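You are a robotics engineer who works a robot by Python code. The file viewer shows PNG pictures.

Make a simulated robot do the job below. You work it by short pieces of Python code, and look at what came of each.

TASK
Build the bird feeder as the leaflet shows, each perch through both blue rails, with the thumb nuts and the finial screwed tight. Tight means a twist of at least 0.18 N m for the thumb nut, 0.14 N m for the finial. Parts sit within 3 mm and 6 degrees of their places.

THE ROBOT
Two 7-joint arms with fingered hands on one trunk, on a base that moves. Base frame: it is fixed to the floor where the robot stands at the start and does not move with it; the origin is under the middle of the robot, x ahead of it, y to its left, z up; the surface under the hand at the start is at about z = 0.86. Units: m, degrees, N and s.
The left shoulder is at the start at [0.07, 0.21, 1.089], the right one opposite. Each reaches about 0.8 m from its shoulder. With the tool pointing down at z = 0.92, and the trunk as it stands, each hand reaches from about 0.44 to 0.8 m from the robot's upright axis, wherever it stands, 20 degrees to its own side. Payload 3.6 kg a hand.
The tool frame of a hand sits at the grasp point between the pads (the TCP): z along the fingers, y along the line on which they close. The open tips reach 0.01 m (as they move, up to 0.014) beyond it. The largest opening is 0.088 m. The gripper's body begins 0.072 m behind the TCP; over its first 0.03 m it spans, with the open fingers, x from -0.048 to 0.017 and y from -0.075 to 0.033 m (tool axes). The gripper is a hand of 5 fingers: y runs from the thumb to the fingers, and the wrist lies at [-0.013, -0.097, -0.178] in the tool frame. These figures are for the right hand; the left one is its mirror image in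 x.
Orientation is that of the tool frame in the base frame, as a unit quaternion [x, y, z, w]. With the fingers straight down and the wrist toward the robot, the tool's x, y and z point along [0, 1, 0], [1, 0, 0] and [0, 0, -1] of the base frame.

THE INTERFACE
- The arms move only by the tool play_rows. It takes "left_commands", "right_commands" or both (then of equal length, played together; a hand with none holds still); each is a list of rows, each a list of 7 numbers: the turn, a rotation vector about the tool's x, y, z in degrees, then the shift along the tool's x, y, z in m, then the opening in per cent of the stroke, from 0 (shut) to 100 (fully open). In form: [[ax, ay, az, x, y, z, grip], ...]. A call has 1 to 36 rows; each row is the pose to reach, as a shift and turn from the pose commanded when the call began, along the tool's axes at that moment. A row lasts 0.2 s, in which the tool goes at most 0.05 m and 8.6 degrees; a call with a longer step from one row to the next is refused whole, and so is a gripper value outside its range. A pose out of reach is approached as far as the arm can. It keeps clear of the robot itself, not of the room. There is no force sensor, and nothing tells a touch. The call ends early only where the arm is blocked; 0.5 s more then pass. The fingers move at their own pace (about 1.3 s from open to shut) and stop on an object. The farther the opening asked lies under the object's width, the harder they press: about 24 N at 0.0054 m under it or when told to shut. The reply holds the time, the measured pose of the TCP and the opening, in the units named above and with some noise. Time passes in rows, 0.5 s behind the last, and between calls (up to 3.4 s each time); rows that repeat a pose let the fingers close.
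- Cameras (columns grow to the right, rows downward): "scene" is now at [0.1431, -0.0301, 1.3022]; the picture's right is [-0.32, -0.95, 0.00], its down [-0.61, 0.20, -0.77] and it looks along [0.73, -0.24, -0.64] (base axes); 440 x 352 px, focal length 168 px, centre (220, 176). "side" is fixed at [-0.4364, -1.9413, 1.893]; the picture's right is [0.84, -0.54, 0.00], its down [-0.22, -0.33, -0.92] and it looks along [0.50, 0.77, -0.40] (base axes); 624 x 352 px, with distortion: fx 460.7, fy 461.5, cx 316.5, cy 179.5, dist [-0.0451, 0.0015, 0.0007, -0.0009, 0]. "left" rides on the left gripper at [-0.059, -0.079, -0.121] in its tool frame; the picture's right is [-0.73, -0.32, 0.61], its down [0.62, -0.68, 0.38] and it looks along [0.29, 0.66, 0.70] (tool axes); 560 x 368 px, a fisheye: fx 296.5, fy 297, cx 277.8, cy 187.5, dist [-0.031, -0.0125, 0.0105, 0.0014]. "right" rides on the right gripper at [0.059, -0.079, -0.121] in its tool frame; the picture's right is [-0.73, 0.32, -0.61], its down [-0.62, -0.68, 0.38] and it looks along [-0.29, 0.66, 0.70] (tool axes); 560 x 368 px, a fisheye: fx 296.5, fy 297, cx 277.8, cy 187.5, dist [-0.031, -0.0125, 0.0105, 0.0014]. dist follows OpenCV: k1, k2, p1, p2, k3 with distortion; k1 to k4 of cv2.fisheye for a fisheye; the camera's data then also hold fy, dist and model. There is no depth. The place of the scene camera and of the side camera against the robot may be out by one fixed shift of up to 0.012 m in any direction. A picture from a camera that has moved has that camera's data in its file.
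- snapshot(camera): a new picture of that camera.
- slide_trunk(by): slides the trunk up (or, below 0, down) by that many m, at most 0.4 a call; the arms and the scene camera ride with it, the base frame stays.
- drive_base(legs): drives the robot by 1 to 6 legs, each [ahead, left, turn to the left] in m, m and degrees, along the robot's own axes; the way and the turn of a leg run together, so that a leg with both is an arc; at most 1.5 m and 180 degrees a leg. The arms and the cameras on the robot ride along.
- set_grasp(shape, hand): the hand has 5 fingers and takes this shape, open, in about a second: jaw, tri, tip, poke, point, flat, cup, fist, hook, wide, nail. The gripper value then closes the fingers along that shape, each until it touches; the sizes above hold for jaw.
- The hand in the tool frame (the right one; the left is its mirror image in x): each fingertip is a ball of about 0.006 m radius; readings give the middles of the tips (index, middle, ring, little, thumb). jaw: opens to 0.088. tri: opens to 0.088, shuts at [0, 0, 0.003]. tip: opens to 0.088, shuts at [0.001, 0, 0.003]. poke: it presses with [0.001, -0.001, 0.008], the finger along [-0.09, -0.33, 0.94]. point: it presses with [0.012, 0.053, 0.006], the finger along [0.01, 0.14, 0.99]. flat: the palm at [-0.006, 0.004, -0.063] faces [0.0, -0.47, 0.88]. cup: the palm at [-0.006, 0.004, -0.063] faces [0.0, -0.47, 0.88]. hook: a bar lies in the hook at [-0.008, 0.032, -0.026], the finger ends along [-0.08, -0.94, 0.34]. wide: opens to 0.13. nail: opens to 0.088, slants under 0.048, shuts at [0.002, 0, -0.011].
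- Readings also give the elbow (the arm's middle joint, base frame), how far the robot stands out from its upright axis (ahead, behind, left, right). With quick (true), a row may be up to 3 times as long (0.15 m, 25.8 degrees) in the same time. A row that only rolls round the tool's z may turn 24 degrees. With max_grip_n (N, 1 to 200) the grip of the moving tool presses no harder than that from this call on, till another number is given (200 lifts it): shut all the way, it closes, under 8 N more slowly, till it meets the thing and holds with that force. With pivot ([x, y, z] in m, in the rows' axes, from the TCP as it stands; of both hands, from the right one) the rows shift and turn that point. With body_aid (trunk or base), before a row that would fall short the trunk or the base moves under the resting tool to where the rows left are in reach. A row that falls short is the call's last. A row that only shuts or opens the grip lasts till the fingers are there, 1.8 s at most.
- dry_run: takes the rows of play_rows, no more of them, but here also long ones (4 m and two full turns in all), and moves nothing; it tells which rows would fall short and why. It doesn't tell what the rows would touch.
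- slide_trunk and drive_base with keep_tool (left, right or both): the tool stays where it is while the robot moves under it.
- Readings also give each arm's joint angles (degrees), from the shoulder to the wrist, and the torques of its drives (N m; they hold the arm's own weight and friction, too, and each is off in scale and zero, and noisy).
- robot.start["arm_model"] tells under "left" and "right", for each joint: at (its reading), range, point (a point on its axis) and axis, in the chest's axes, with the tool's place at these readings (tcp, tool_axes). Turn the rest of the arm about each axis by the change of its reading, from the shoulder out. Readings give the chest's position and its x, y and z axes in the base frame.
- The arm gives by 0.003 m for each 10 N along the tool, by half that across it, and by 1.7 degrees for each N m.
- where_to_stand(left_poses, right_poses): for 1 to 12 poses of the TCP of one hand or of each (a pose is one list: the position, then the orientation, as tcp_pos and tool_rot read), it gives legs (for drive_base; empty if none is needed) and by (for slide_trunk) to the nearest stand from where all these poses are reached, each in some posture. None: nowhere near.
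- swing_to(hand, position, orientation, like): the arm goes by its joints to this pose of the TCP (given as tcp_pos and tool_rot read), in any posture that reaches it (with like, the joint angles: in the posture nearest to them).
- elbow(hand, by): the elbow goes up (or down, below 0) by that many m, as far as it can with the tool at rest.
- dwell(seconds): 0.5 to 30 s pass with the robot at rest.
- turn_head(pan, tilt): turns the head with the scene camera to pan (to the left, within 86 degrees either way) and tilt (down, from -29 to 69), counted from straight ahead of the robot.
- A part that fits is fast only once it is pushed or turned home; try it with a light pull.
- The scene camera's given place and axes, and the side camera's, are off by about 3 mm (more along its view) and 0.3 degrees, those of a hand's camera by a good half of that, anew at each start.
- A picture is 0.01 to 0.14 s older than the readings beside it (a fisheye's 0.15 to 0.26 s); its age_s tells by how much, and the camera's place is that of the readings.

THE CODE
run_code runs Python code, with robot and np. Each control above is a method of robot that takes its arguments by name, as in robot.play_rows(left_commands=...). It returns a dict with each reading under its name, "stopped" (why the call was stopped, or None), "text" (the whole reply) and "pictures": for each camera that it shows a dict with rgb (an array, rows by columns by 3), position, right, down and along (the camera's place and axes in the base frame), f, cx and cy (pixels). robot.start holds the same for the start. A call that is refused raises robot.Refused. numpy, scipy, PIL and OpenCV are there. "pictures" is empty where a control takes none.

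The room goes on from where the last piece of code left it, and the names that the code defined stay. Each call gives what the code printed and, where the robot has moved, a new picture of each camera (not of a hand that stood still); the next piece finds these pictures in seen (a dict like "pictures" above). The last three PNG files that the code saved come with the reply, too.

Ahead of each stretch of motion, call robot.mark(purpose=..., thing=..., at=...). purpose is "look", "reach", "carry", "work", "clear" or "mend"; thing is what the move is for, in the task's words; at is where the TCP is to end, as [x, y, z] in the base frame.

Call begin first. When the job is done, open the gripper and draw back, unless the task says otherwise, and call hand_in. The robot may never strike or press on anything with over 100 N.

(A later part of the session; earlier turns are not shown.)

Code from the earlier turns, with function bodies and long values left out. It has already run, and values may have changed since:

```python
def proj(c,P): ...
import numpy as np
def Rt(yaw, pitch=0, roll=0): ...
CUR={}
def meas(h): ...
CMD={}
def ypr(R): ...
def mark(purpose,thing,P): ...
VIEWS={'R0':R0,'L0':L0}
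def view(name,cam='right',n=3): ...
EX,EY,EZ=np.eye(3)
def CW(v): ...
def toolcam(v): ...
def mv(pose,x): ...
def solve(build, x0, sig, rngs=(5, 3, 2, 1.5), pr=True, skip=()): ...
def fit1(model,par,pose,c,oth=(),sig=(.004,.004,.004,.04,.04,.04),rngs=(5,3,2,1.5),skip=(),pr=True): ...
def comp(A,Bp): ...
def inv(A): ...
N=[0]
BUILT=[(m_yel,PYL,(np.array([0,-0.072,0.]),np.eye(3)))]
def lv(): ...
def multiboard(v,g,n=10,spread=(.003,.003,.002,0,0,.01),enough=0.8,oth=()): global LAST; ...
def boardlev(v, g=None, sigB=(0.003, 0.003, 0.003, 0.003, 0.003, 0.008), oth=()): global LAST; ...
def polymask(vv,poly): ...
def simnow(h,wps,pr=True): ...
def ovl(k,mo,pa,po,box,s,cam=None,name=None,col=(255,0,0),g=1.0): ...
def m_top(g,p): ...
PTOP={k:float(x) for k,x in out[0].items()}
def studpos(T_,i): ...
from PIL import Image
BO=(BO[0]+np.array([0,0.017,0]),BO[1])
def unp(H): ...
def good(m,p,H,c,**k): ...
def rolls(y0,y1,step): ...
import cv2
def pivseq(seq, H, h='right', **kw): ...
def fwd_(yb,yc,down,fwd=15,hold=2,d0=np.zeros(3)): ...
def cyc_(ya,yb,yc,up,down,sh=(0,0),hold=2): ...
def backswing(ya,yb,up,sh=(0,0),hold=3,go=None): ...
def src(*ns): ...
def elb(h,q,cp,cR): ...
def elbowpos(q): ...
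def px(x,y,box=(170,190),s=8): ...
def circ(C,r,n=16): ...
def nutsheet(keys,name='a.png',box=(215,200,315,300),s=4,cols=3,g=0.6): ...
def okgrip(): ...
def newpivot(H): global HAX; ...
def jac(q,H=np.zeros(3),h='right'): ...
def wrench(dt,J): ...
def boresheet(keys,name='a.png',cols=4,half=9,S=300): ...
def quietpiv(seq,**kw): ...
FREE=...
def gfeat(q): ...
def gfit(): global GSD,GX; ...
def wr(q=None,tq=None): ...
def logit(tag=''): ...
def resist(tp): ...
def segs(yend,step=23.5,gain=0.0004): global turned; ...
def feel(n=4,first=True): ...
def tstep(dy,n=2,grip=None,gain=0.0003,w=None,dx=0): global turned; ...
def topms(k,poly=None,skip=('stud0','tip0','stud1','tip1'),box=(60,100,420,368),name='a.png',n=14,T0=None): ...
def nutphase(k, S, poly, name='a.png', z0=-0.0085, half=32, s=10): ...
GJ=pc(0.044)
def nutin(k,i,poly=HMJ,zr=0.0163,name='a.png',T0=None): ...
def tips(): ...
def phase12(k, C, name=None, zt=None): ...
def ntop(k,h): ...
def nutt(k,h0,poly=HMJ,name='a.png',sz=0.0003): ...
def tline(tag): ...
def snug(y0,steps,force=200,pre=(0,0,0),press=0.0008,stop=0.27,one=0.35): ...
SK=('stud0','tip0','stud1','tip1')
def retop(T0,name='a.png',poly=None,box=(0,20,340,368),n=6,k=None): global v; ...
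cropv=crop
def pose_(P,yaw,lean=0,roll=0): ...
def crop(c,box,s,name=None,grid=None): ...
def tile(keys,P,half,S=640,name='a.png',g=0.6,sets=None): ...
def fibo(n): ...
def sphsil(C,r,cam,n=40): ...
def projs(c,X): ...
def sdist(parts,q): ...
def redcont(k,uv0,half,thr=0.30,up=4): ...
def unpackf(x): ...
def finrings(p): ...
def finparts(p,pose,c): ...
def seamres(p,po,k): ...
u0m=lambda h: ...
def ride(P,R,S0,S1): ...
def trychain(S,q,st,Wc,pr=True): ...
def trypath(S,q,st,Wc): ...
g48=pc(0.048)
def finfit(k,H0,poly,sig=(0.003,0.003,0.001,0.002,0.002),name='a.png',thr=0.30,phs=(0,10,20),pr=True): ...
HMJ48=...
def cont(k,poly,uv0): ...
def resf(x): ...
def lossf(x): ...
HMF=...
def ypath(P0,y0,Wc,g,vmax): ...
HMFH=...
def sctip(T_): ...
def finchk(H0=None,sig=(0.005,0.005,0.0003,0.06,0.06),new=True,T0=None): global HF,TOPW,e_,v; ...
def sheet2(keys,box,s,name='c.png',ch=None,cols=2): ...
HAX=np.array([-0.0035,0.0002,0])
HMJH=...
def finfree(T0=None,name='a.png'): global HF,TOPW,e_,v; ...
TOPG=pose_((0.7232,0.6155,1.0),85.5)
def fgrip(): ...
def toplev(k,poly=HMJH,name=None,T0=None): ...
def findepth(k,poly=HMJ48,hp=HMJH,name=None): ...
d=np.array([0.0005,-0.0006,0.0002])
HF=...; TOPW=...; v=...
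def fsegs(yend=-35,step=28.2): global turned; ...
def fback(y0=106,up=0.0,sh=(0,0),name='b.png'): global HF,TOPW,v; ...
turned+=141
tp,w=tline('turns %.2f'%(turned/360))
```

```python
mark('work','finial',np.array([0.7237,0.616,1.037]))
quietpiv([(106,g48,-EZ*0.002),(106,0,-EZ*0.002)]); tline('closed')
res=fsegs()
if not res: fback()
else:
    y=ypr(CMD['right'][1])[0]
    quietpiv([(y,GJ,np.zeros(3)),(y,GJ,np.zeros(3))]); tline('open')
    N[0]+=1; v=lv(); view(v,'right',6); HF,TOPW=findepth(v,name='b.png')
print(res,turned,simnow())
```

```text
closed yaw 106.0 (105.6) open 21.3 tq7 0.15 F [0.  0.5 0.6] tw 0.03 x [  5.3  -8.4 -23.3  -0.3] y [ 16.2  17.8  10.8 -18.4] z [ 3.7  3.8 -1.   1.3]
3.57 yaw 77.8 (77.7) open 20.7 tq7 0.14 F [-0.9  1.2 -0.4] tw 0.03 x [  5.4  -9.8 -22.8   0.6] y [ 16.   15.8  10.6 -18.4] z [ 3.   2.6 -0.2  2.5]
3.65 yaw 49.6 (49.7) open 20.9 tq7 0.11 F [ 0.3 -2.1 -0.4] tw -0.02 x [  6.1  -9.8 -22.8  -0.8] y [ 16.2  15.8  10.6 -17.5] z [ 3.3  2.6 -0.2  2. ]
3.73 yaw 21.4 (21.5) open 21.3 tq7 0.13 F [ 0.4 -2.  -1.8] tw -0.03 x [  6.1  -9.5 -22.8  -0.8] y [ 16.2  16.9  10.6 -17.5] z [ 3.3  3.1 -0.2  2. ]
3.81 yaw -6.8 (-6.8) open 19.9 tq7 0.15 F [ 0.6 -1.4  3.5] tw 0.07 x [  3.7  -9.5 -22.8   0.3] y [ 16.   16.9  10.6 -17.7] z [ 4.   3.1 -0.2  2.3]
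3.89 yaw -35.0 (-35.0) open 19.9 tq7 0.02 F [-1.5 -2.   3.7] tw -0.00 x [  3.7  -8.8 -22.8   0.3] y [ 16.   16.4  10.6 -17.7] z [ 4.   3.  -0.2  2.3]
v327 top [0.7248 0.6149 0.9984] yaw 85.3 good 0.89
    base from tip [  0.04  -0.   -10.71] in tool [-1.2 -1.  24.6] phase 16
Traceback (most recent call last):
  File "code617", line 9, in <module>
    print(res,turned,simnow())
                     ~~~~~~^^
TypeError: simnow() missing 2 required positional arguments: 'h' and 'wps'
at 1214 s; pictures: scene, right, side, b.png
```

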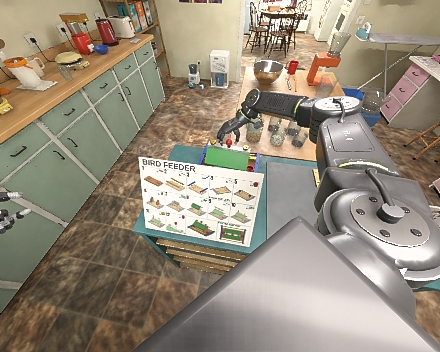

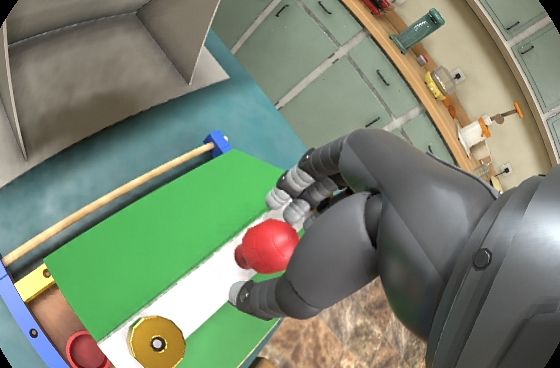

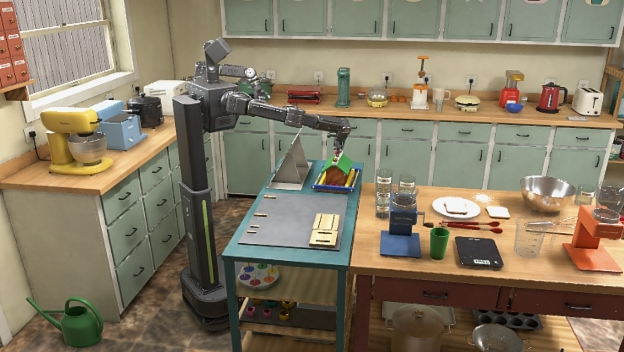

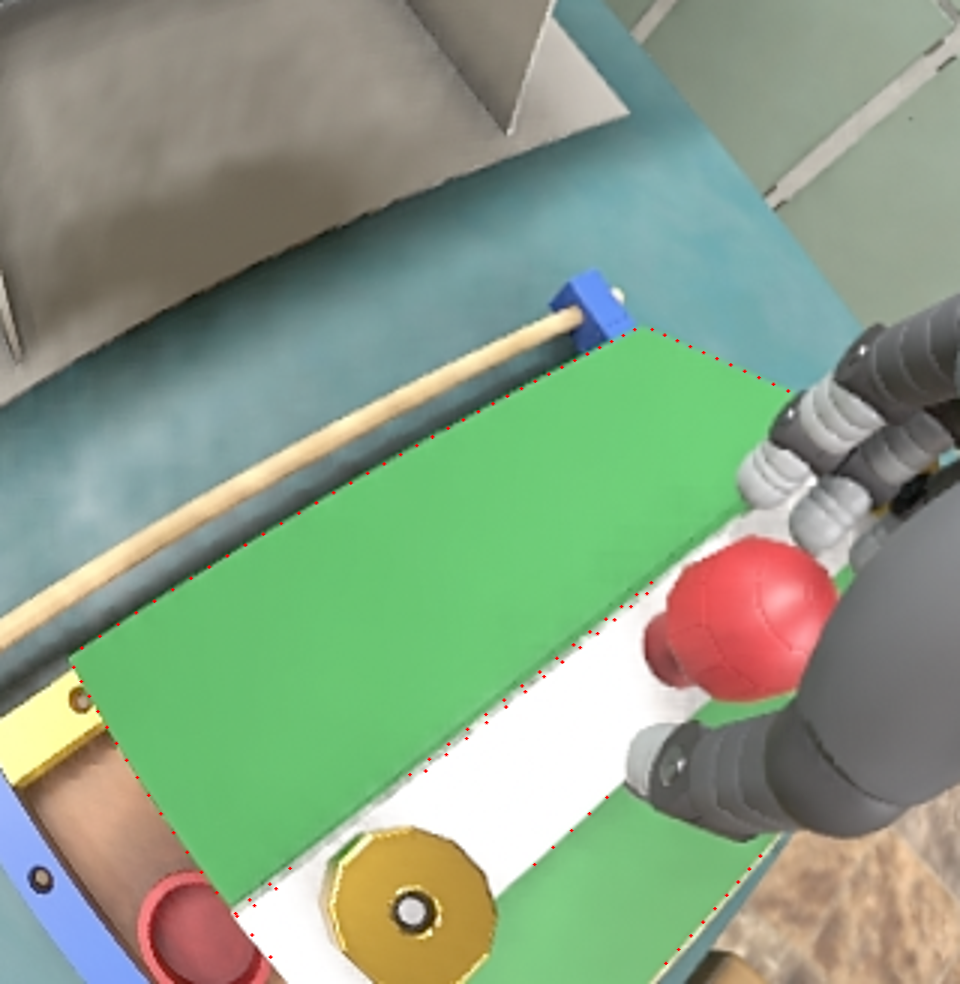

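```python
def fstroke(dz=0.0,sh=(0,0)):
    global v,HF,TOPW
    y=ypr(CMD['right'][1])[0]; d=np.array([sh[0],sh[1],dz])
    quietpiv([(y,g48,d),(y,0,d)]); tline('closed')
    res=fsegs()
    if not res: fback()
    else:
        y=ypr(CMD['right'][1])[0]
        quietpiv([(y,GJ,np.zeros(3)),(y,GJ,np.zeros(3))]); tline('open')
        N[0]+=1; v=lv(); view(v,'right',6); HF,TOPW=findepth(v,name='b.png')
    print(res,turned); return res
res=fstroke(0.001)
```

```text
closed yaw 106.0 (106.0) open 20.6 tq7 0.18 F [-0.4  0.5  1. ] tw 0.08 x [  5.7 -10.9 -23.8  -0.4] y [ 17.2  16.8  10.2 -18.5] z [3.  3.4 0.1 1.6]
3.96 yaw 77.8 (77.8) open 19.2 tq7 0.2 F [ 0.1 -0.2 -0.8] tw 0.07 x [  5.   -8.1 -23.   -1. ] y [ 15.4  15.3   9.  -19.3] z [2.7 4.7 0.3 2.2]
4.04 yaw 49.6 (49.9) open 19.7 tq7 0.19 F [-0.2  0.8  1.8] tw 0.11 x [  5.   -8.5 -23.   -1.5] y [ 15.4  16.1   9.  -18.6] z [2.7 3.9 0.3 2.9]
RESIST
open yaw 49.6 (49.6) open 43.3 tq7 0.12 F [ 0.1  0.2 -0. ] tw -0.01 x [  5.7  -8.8 -22.9  -0.2] y [ 27.   28.1  28.3 -29. ] z [3.6 3.2 0.9 2.8]
v328 top [0.7222 0.6156 0.9999] yaw 85.2 good 0.95
    base from tip [  0.31   0.39 -11.88] in tool [ 0.3 -0.8 24.6] phase 21
True 1455.4000000000005
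at 1219 s; pictures: scene, right, side, b.png
```

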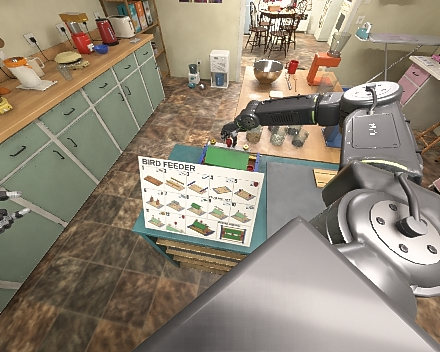

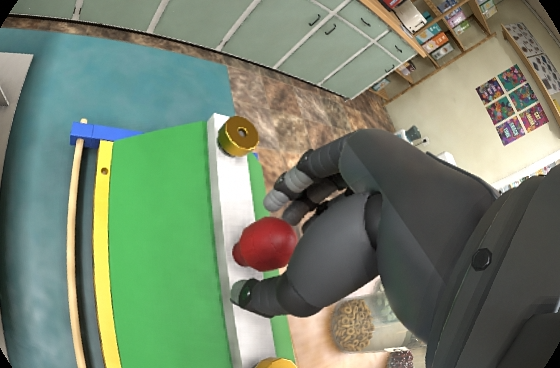

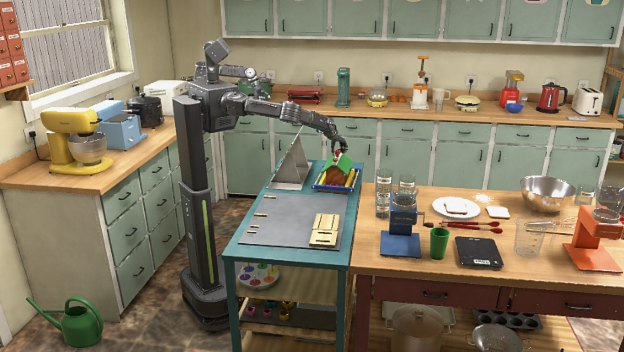

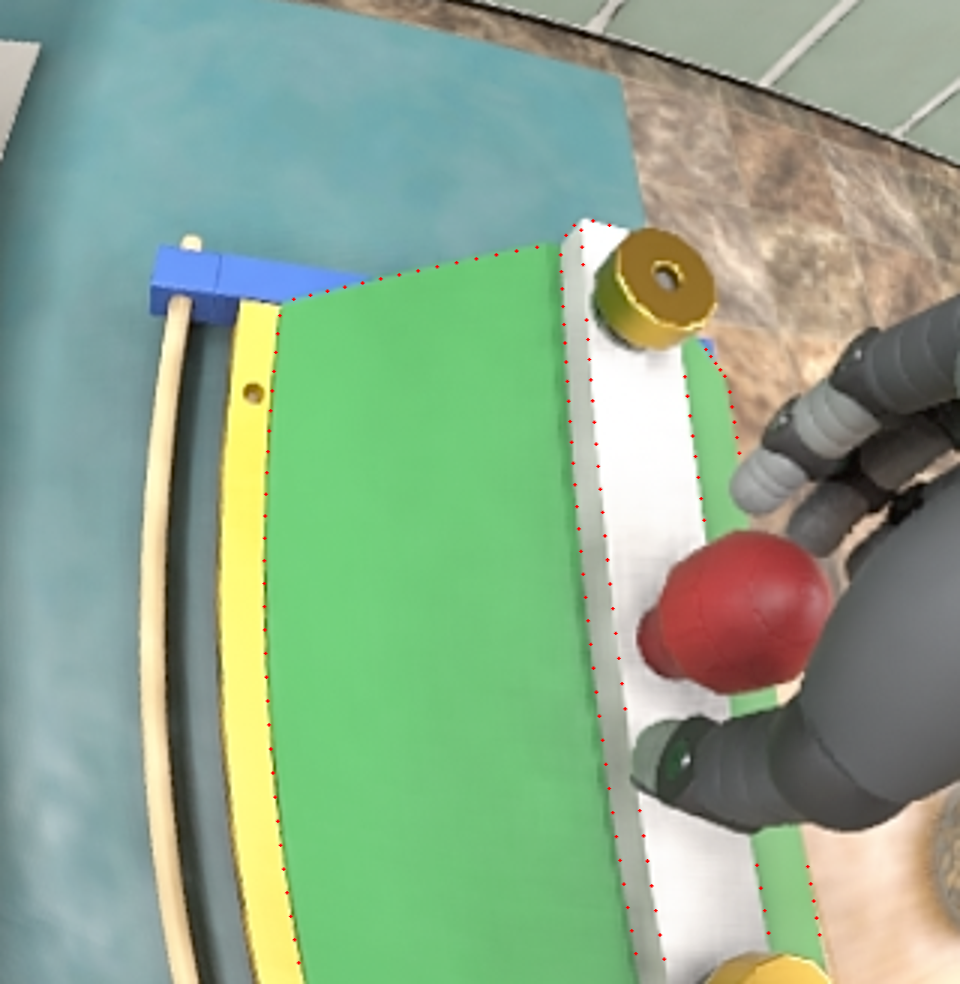

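```python
res=fstroke(0.001)
```

```text
closed yaw 49.6 (49.6) open 20.6 tq7 0.16 F [1.  0.6 0.5] tw -0.02 x [  5.7  -8.9 -22.6  -0.2] y [ 16.8  17.3   9.1 -18.6] z [4.  3.1 0.7 2.1]
4.12 yaw 21.4 (21.3) open 19.9 tq7 0.14 F [-1.3 -0.2 -0.5] tw 0.07 x [  5.7  -8.9 -22.6  -1.7] y [ 15.7  17.3   9.1 -17.3] z [4.2 3.1 0.7 2. ]
4.20 yaw -6.8 (-7.1) open 19.5 tq7 0.05 F [-3.8 -0.9  1.5] tw 0.08 x [  4.9  -8.9 -22.6   4.1] y [ 12.2  17.3   9.1 -15.2] z [2.7 3.1 0.7 2.2]
RESIST
open yaw -6.8 (-7.0) open 43.6 tq7 0.11 F [ 0.3  0.1 -0.1] tw -0.05 x [  4.7  -9.1 -22.5  -0.5] y [ 27.9  28.4  27.2 -28.8] z [3.4 4.4 0.2 2.4]
v329 top [0.721  0.6154 1.    ] yaw 85.2 good 0.84
    base from tip [ -0.07  -0.48 -11.39] in tool [-3.2 -0.4 25.7] phase 21
True 1511.8000000000006
at 1225 s; pictures: scene, right, side, b.png
```

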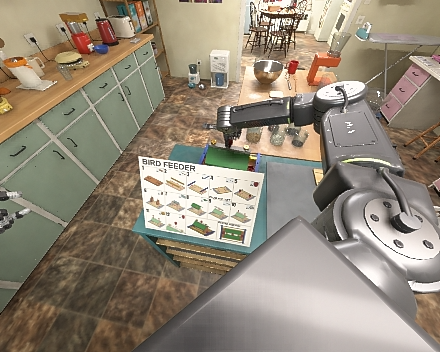

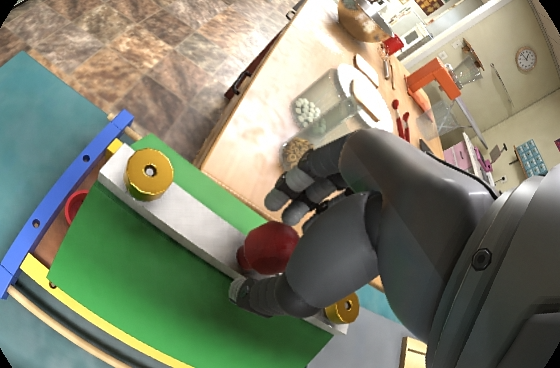

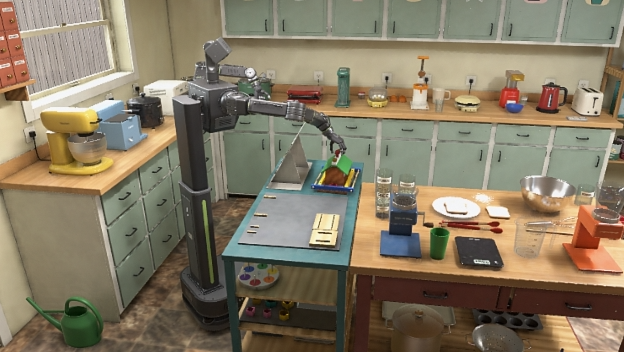

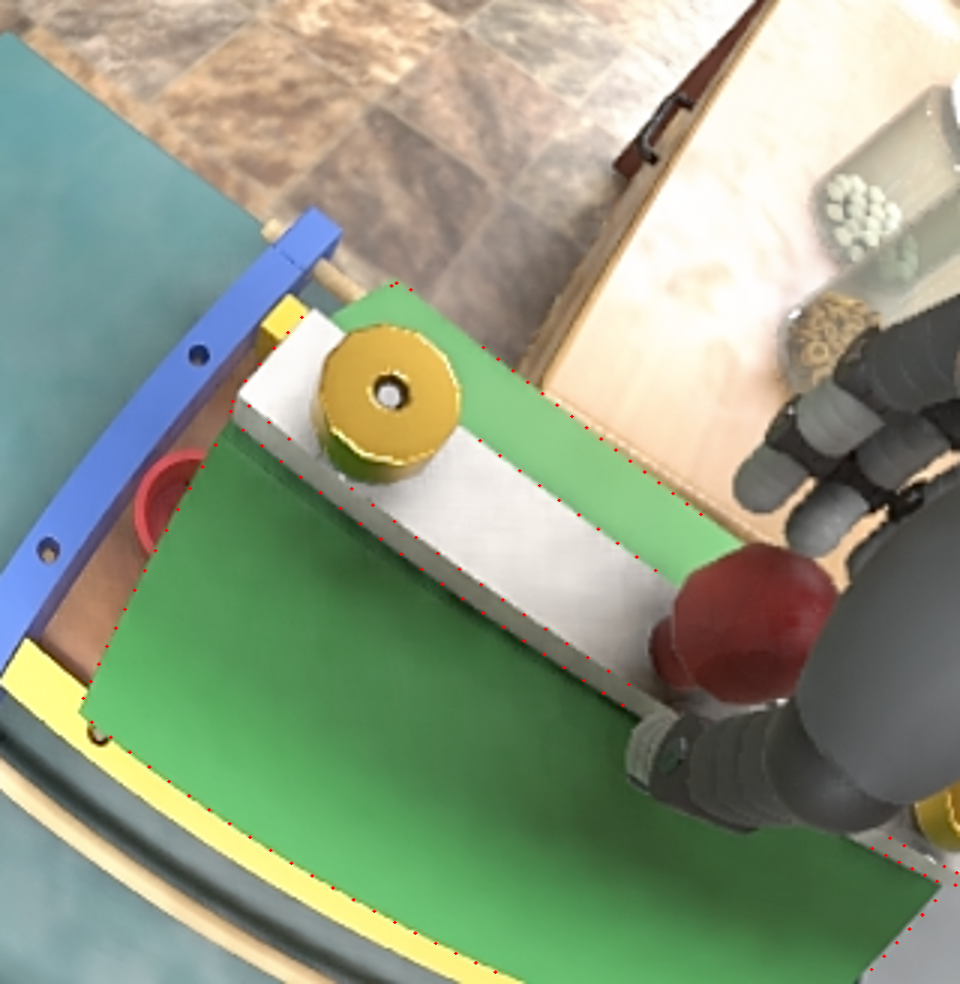

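```python
Rn=Rt(54)
sh=Rn@np.array([0.0011,-0.0012,0])
print(sh, Rt(54))
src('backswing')
fback(54,0.0,sh=(sh[0],sh[1]))
print(CMD['right'][0])
```

```text
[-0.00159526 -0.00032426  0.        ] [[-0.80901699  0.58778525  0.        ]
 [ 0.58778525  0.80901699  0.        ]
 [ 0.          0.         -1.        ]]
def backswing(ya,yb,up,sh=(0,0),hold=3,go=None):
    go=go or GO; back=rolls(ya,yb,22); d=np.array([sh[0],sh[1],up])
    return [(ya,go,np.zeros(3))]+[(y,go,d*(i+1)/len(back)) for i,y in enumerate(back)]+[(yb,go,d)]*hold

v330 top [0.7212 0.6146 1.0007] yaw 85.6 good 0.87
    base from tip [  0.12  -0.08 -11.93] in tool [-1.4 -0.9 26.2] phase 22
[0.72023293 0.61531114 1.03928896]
at 1227 s; pictures: scene, right, side, b.png
```

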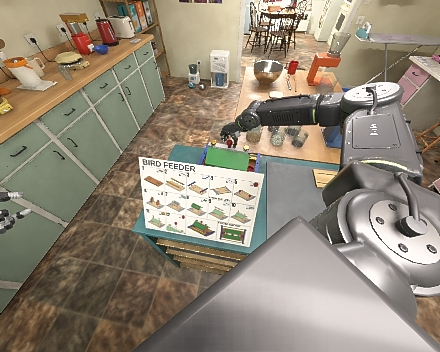

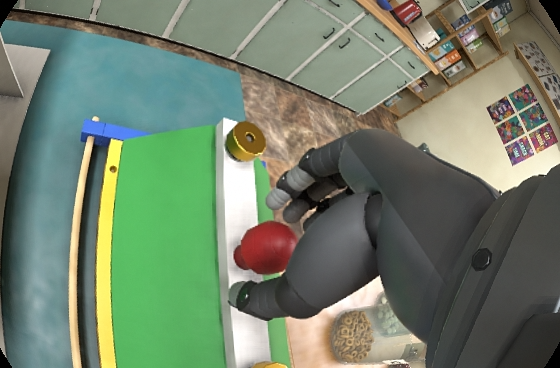

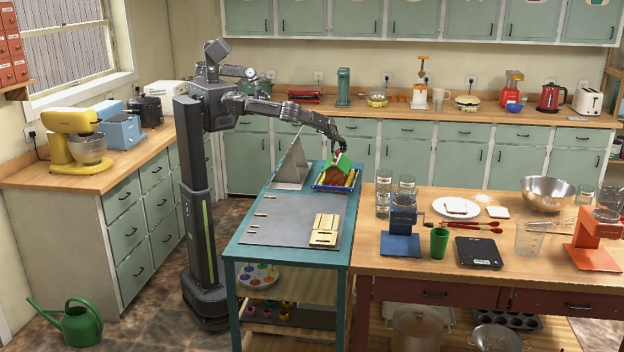

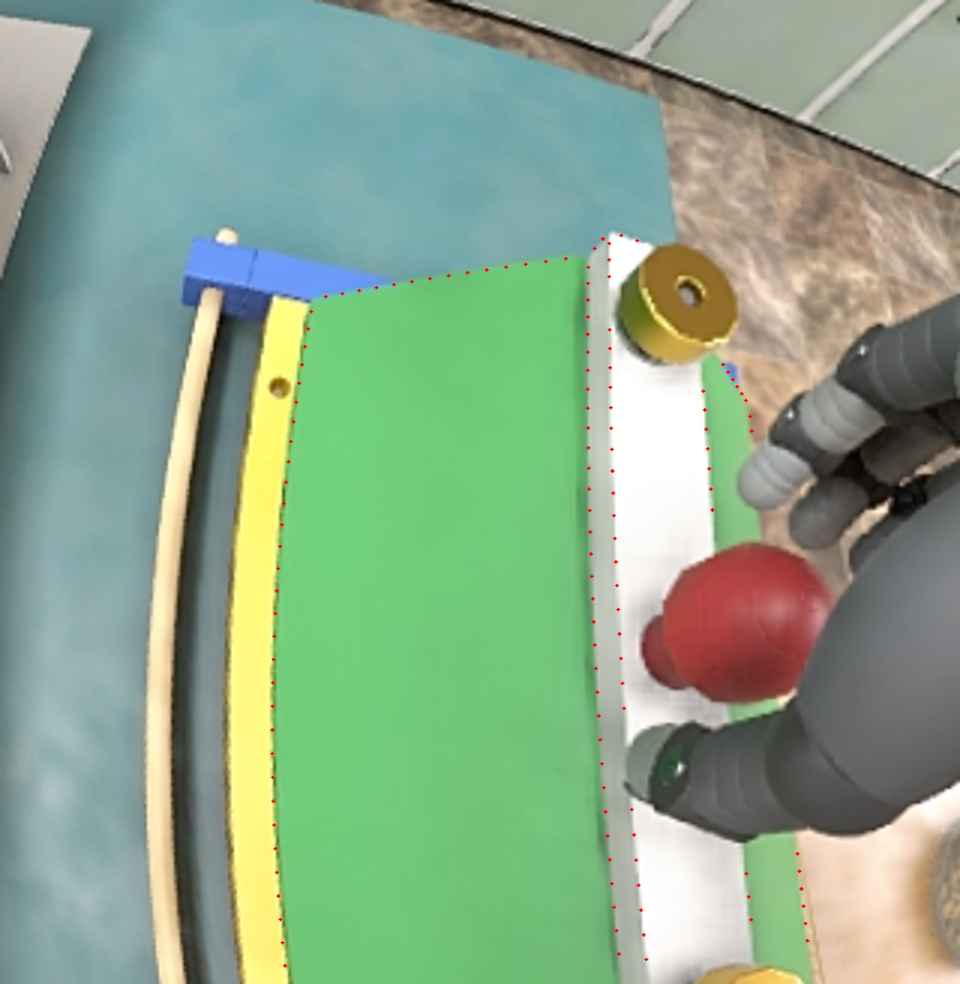

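```python
def fsnug(y0,steps,force=200,pre=(0,0,0),press=0.0005,stop=0.2,one=0.27,name='b.png'):
    global v,HF,TOPW
    pre=np.array(pre,float); Z=np.zeros(3); ya=ypr(CMD['right'][1])[0]
    b=rolls(ya,y0,20) if abs(ya-y0)>1.5 else [y0]
    quietpiv([(y,GJ,pre*(i+1)/len(b)) for i,y in enumerate(b)]+[(y0,GJ,pre),(y0,0,pre)],max_grip_n=force); tp,w=tline('closed'); y=y0; ws=[0,0]; fx=[0,0]; t0=tp.copy()
    for i,s in enumerate(steps):
        if tp[4,1]>-15.3 or tp[4,0]>2.0 or tp[4,2]<-0.3 or min(tp[0,1],tp[1,1])<12.5 or tp[4,0]<-8.5: print('  slide'); break
        if abs(np.mean(fx[-2:]))>2.4: print('  side force'); break
        if np.mean(ws[-2:])>stop or ws[-1]>one: print('  tight'); break
        d=-EZ*(press if i==0 else 0)
        quietpiv([(y-s/2,0,d/2),(y-s,0,d)] if s>8 else [(y-s,0,d)]); y-=s; tp,w=tline('twist'); ws.append(w[3]); fx.append(w[0])
    quietpiv([(y,GJ,Z),(y,GJ,EZ*press),(y,GJ,EZ*press)]); tline('open'); FREE.append((CUR['right_joint angles'],CUR['right_joint torques']))
    N[0]+=1; v=lv(); view(v,'right',6); HF,TOPW=findepth(v,name=name)
pre=Rt(54)@np.array([-0.0005,-0.0008,0])
fsnug(54,[14,8,8,8,8],pre=pre)
```

```text
closed yaw 54.0 (54.1) open 18.5 tq7 0.12 F [-0.5  0.1 -1.4] tw -0.01 x [  6.6 -10.2 -22.    0.1] y [ 15.1  17.1   9.7 -17.1] z [2.9 3.8 0.1 1.5]
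twist yaw 40.0 (40.2) open 17.6 tq7 0.13 F [-2.5 -1.  -1.2] tw 0.13 x [  5.9  -8.9 -22.   -3.3] y [ 13.8  17.2   9.7 -16.7] z [3.  4.2 0.1 1.7]
twist yaw 32.0 (32.4) open 16.6 tq7 0.2 F [-1.7  1.3  2.5] tw 0.20 x [  6.4  -8.9 -22.   -3.3] y [ 13.9  17.2   9.7 -16.7] z [3.3 4.2 0.1 1.7]
twist yaw 24.0 (24.1) open 9.3 tq7 0.13 F [-1.7 -3.3  0.4] tw 0.11 x [  4.9  -9.  -23.7   9.2] y [6.4 8.6 7.  2.6] z [ 1.1  2.  -0.5 -3.6]
  slide
open yaw 24.0 (23.7) open 44.6 tq7 0.18 F [-0.  -0.4 -1.2] tw 0.05 x [  5.6  -9.7 -23.3   0.2] y [ 27.5  27.5  28.8 -29. ] z [ 3.   2.9 -0.6  3.4]
v331 top [0.7206 0.6155 0.9995] yaw 84.2 good 0.72
    base from tip [  0.17  -3.65 -18.75] in tool [-3.8 -1.1 34.9] phase 13
at 1233 s; pictures: scene, right, side, b.png
```

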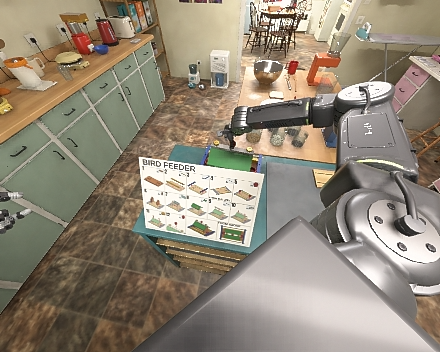

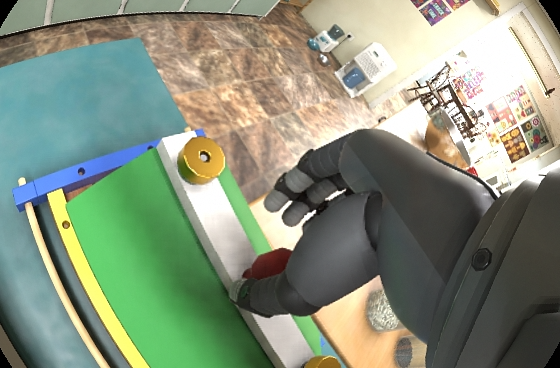

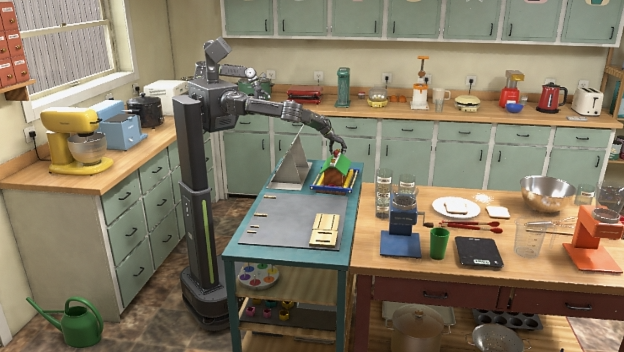

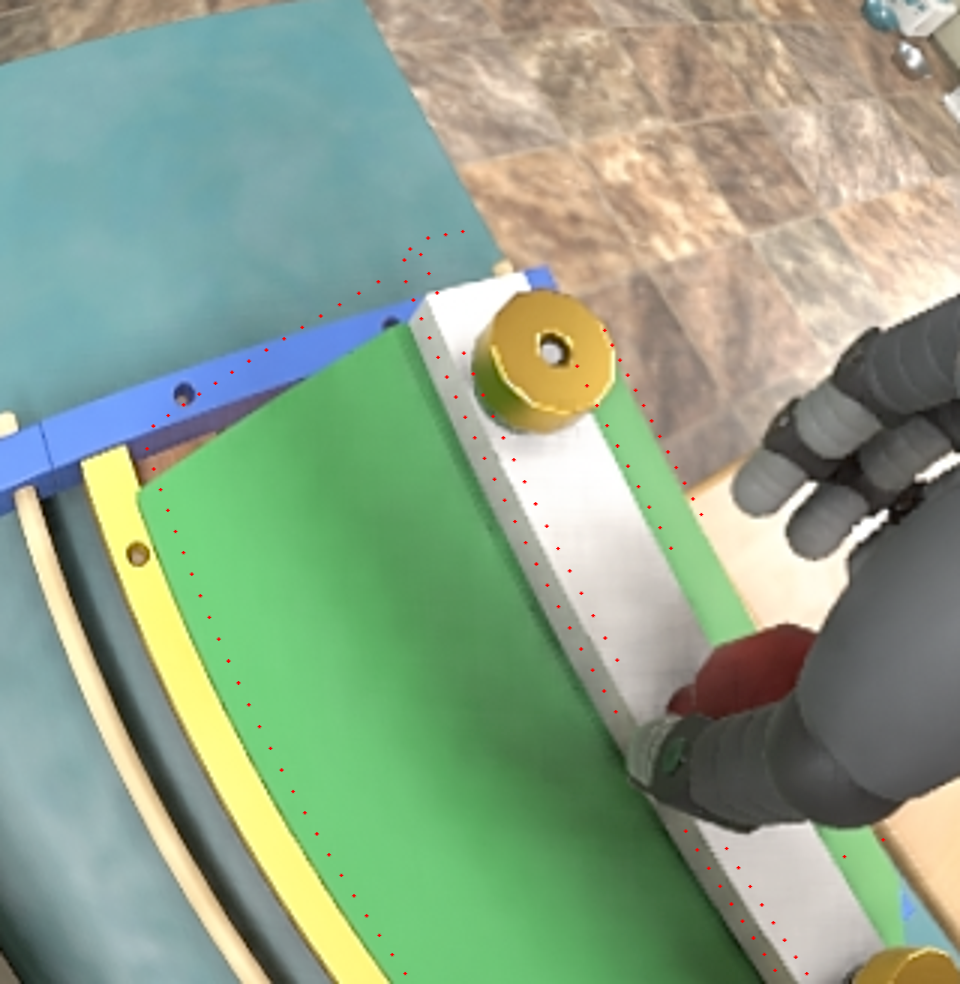

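```python
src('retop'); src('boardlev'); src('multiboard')
N[0]+=1; v=lv(); view(v,'right',8)
from PIL import Image
im=VIEWS[v]['rgb'] if 'VIEWS' in globals() else None
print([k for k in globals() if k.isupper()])
```

```text
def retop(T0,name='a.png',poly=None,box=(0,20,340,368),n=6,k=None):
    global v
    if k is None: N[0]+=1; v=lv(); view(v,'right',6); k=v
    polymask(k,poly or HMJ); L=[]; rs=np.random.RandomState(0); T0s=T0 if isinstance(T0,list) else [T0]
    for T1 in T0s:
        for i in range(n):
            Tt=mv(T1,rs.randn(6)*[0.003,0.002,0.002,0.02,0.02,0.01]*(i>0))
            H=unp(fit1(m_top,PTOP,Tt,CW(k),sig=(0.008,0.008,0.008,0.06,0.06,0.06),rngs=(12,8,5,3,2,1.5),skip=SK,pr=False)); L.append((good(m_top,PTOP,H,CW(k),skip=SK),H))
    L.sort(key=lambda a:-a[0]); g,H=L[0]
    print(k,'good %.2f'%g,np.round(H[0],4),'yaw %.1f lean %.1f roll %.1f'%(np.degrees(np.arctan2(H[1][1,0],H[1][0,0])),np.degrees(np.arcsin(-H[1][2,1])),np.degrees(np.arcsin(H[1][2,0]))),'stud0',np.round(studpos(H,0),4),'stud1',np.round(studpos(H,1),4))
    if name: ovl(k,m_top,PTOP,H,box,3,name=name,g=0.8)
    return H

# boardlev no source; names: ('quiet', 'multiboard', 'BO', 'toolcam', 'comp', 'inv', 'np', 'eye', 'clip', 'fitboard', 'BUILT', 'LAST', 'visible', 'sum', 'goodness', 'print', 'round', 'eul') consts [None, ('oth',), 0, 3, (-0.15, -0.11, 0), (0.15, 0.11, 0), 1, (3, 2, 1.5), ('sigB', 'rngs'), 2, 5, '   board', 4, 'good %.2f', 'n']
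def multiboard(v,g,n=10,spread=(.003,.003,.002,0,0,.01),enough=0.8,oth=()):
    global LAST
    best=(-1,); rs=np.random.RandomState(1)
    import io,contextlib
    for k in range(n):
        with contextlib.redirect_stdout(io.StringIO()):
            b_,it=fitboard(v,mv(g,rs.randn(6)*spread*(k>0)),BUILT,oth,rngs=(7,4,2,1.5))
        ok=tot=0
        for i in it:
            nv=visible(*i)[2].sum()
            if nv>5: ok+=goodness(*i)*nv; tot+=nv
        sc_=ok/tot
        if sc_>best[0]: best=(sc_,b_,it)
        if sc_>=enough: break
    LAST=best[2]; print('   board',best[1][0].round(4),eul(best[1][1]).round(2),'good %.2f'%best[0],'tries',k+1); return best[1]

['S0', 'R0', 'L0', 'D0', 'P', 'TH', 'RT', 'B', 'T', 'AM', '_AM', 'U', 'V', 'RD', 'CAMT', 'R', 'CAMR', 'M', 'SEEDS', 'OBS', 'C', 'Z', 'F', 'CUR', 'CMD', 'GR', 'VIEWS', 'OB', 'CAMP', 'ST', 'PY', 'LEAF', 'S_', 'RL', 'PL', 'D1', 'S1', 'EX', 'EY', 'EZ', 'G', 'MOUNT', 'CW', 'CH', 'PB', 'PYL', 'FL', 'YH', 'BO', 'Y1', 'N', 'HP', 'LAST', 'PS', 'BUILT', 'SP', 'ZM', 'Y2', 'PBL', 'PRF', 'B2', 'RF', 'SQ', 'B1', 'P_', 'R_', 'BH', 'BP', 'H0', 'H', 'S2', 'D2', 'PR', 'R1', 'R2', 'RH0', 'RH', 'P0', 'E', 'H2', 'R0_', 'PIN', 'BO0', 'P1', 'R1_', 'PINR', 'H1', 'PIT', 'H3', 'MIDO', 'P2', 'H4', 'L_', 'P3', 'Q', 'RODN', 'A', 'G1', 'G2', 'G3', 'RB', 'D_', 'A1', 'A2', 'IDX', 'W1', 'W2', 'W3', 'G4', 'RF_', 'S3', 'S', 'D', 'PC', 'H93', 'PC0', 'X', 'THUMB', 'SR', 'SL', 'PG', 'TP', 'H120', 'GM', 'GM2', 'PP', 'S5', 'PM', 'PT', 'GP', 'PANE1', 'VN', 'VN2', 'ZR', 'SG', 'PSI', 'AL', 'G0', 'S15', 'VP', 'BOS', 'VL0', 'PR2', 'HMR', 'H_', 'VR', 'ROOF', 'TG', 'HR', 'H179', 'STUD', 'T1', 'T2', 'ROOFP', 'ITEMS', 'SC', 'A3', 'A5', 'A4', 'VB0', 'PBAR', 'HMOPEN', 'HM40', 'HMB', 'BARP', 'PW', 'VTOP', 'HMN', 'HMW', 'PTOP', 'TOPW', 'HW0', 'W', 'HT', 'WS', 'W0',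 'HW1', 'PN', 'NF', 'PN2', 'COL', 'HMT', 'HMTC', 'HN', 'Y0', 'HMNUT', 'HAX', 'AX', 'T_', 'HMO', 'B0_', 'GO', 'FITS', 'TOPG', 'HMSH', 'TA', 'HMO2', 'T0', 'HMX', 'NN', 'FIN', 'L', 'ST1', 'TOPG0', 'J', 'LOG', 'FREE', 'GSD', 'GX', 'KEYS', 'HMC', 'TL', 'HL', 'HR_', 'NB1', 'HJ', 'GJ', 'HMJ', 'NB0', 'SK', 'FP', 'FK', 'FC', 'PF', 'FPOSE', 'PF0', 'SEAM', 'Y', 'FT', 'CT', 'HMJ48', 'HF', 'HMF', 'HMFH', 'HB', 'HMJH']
at 1233 s; pictures: none, as the robot has not moved
```

```python
T0=pose_((0.7212,0.6146,1.0),85.4)
dirs=Rt(24)@np.array([-1,0,0]); print(dirs)
cands=[]
for dd in (0.012,0.02):
    for ll in (0,):
        cands.append((T0[0]+dirs*dd,T0[1]))
        cands.append((T0[0]+np.array([0,-dd,0]),T0[1]))
        cands.append((T0[0]+np.array([dd,0,0]),T0[1]))
TT=retop(cands,k=v,poly=HMJ48,n=5,name='a.png')
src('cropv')
print(CMD['right'][0],meas('right')[0])
```

```text
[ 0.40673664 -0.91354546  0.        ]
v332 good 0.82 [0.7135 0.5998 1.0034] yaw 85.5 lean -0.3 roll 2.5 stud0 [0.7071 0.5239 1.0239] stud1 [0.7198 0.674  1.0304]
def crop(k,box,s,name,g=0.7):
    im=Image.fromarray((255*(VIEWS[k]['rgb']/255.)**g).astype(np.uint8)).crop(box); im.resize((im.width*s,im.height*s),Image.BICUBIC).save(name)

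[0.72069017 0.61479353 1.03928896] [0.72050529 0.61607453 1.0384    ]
at 1233 s; pictures: a.png
```

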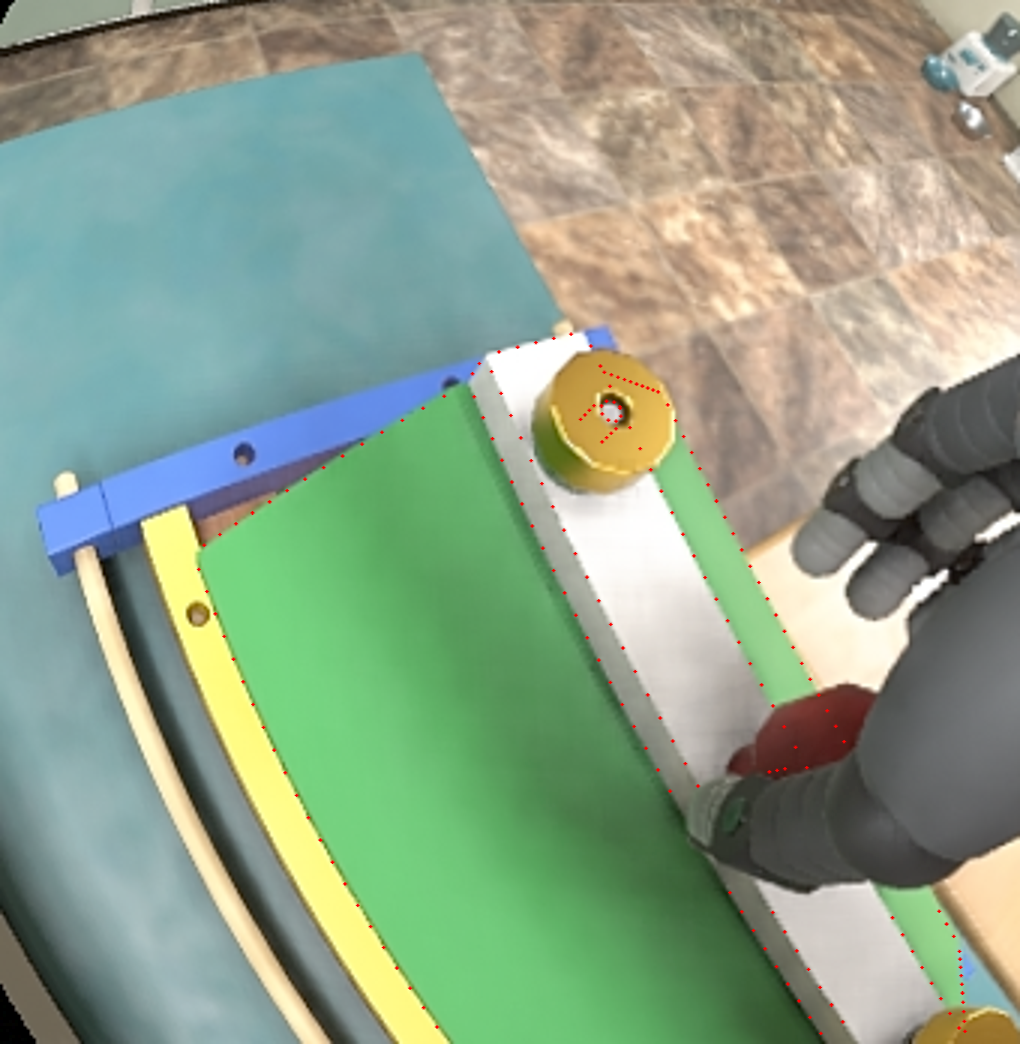

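```python
print(BO)
print(BUILT)
b0=(np.array([0.722,0.615,BO[0][2]]),pose_((0,0,0),85.4)[1])
print(np.round(BO[1],3),np.round(b0[1],3))
import dis
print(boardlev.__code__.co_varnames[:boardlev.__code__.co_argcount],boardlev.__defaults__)
view('sc333','scene',8); view('sd333','side',8)
cropv('sc333',(180,110,290,190),9,'b.png'); cropv('sd333',(295,120,385,205),11,'c.png')
```

```text
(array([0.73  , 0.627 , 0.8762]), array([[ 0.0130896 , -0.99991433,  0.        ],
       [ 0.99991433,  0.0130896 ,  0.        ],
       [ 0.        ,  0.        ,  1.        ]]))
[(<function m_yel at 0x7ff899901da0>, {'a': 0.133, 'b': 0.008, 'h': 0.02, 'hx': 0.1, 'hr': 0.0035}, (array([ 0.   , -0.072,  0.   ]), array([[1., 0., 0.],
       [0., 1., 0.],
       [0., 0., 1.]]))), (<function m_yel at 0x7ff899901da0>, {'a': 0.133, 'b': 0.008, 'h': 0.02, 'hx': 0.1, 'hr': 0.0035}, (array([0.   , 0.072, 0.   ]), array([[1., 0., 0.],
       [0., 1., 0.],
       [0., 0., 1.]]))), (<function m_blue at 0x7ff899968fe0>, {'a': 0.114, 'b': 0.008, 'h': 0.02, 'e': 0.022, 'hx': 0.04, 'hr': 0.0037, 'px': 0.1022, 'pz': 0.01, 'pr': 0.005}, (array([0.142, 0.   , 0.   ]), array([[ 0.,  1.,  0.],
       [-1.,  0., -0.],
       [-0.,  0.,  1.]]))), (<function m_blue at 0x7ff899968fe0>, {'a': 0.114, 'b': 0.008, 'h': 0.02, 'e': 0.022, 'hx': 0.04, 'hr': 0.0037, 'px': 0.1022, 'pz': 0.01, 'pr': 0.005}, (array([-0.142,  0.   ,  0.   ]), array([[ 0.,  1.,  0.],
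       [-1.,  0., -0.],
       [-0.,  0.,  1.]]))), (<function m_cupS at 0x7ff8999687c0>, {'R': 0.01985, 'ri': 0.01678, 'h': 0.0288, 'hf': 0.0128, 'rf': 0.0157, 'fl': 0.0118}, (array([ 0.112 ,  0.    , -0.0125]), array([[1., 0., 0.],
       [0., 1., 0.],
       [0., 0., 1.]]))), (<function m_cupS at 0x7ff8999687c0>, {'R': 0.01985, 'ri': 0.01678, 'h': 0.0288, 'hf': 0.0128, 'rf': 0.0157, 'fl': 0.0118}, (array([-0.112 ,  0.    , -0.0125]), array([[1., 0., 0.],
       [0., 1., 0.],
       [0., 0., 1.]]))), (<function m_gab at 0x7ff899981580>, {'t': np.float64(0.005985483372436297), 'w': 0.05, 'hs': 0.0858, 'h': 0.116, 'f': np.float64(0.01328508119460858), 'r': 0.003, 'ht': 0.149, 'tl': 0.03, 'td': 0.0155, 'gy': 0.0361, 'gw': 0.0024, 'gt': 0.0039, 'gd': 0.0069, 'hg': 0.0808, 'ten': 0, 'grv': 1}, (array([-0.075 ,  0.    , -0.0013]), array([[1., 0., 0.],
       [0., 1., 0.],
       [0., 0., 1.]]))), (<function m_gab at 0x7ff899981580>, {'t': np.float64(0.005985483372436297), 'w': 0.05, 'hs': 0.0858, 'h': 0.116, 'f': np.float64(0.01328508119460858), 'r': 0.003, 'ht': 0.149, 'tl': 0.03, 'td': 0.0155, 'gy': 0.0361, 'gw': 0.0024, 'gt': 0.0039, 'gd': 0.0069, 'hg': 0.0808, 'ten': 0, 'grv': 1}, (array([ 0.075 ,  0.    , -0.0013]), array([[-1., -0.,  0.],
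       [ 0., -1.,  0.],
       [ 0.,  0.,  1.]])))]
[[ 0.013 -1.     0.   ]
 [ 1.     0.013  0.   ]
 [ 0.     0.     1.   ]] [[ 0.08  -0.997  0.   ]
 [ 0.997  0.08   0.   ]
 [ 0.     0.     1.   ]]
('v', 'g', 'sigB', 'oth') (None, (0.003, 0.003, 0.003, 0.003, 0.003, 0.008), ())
at 1233 s; pictures: b.png, c.png
```

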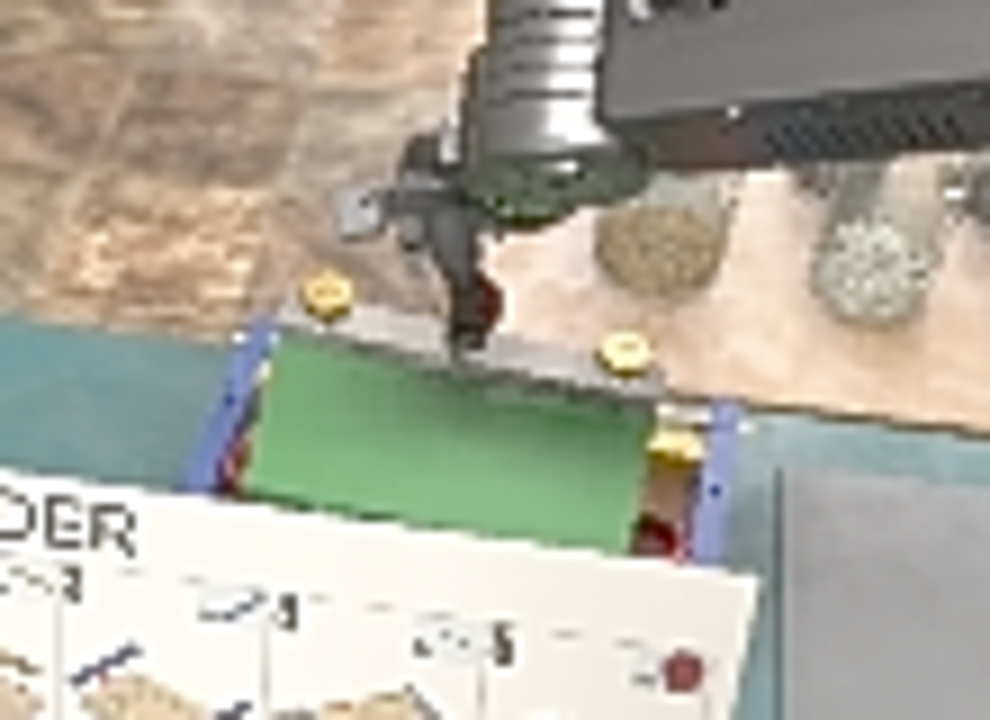

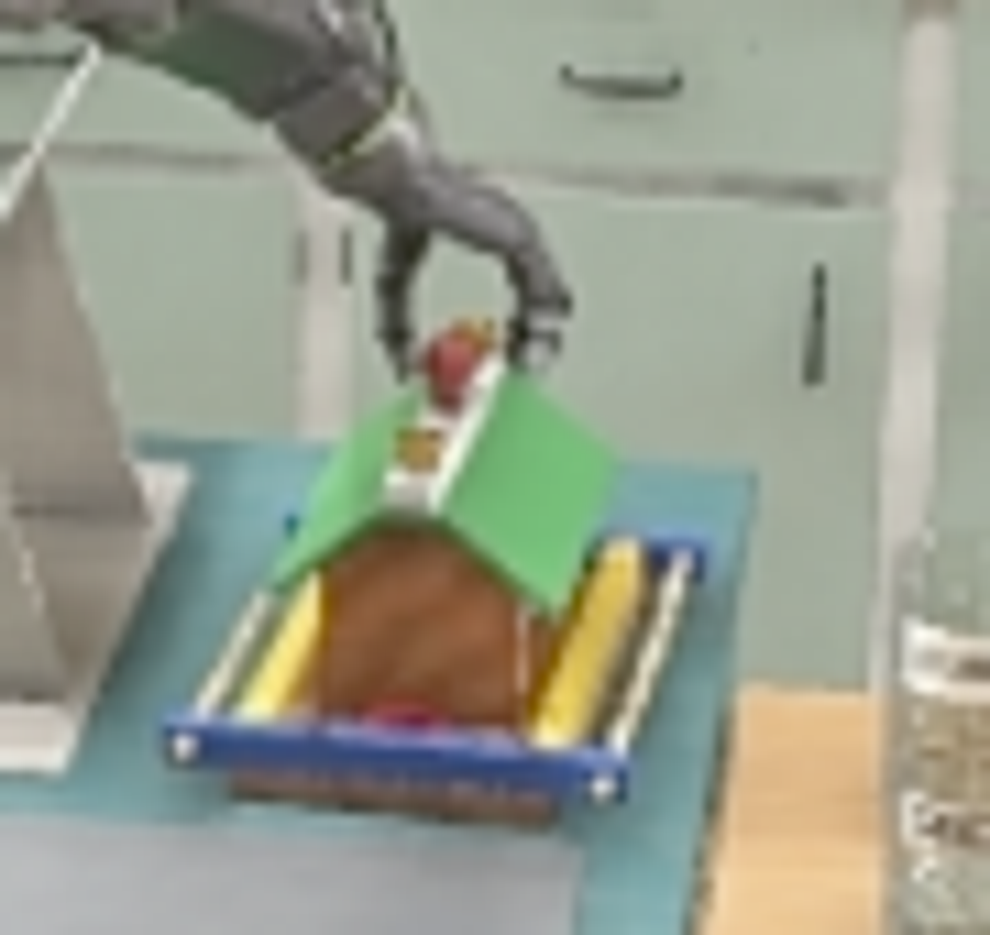

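```python
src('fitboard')
BU4=BUILT[:4]
BUILT_ALL=BUILT
BUILT=BU4
oth=[]
for k,TP_ in (('v330',pose_((0.7212,0.6146,1.0),85.5)),('v332',TT)):
    polymask(k,HMJ48)
    for g0 in ((0.722,0.615),(0.715,0.607),(0.714,0.600)):
        b=multiboard(k,(np.array([g0[0],g0[1],0.8762]),pose_((0,0,0),85.4)[1]),n=6,enough=0.95)
BUILT=BUILT_ALL
```

```text
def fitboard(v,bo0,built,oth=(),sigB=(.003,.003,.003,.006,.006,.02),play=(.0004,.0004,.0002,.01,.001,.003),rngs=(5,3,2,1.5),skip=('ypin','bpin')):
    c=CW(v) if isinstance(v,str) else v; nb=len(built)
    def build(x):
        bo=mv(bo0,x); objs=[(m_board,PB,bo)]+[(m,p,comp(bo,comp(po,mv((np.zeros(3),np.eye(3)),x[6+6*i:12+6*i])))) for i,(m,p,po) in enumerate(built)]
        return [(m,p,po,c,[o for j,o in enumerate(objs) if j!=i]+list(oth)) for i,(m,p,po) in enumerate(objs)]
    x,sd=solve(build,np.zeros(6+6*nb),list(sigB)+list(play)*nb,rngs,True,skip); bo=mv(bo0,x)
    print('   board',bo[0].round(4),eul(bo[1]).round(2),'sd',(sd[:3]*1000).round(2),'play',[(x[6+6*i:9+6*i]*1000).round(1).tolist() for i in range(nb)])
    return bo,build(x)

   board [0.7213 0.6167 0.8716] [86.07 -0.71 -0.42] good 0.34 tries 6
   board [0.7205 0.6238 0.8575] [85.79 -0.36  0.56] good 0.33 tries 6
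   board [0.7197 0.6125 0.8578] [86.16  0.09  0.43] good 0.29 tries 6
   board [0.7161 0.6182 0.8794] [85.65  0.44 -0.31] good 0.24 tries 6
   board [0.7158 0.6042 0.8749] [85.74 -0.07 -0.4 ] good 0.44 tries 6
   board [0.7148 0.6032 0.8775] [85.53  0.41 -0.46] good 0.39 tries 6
at 1233 s; pictures: none, as the robot has not moved
```

```python
from scipy.optimize import least_squares
def railfit(k,g,ov=None,box=(0,20,340,368),lev=True,poly=None):
    c=CW(k)
    if poly is not None: polymask(k,poly)
    def build(x):
        bo=mv(g,x)
        return [(m,p,comp(bo,po),c,[]) for (m,p,po) in BUILT[:4]]
    x,sd=solve(build,np.zeros(6),[.003,.003,.00005 if lev else 0.003,.0001 if lev else 0.02,.0001 if lev else 0.02,.02],(5,3,2,1.5),True,('ypin','bpin'))
    return mv(g,x),build(x)
def onz(k,px,z):
    c=CW(k)
    f=lambda x:np.array(proj(c,np.array([[x[0],x[1],z]]))).ravel()[:2]-px
    return least_squares(f,[0.7,0.7]).x
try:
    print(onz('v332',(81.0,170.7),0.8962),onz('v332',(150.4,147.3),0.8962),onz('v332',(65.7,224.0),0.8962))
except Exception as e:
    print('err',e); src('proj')
cropv('v330',(60,100,200,200),7,'a.png'); cropv('v332',(0,130,220,250),5,'b.png'); cropv('v329',(0,100,160,310),5,'c.png')
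```

```text
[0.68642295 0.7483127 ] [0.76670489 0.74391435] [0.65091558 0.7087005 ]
at 1233 s; pictures: a.png, b.png, c.png
```

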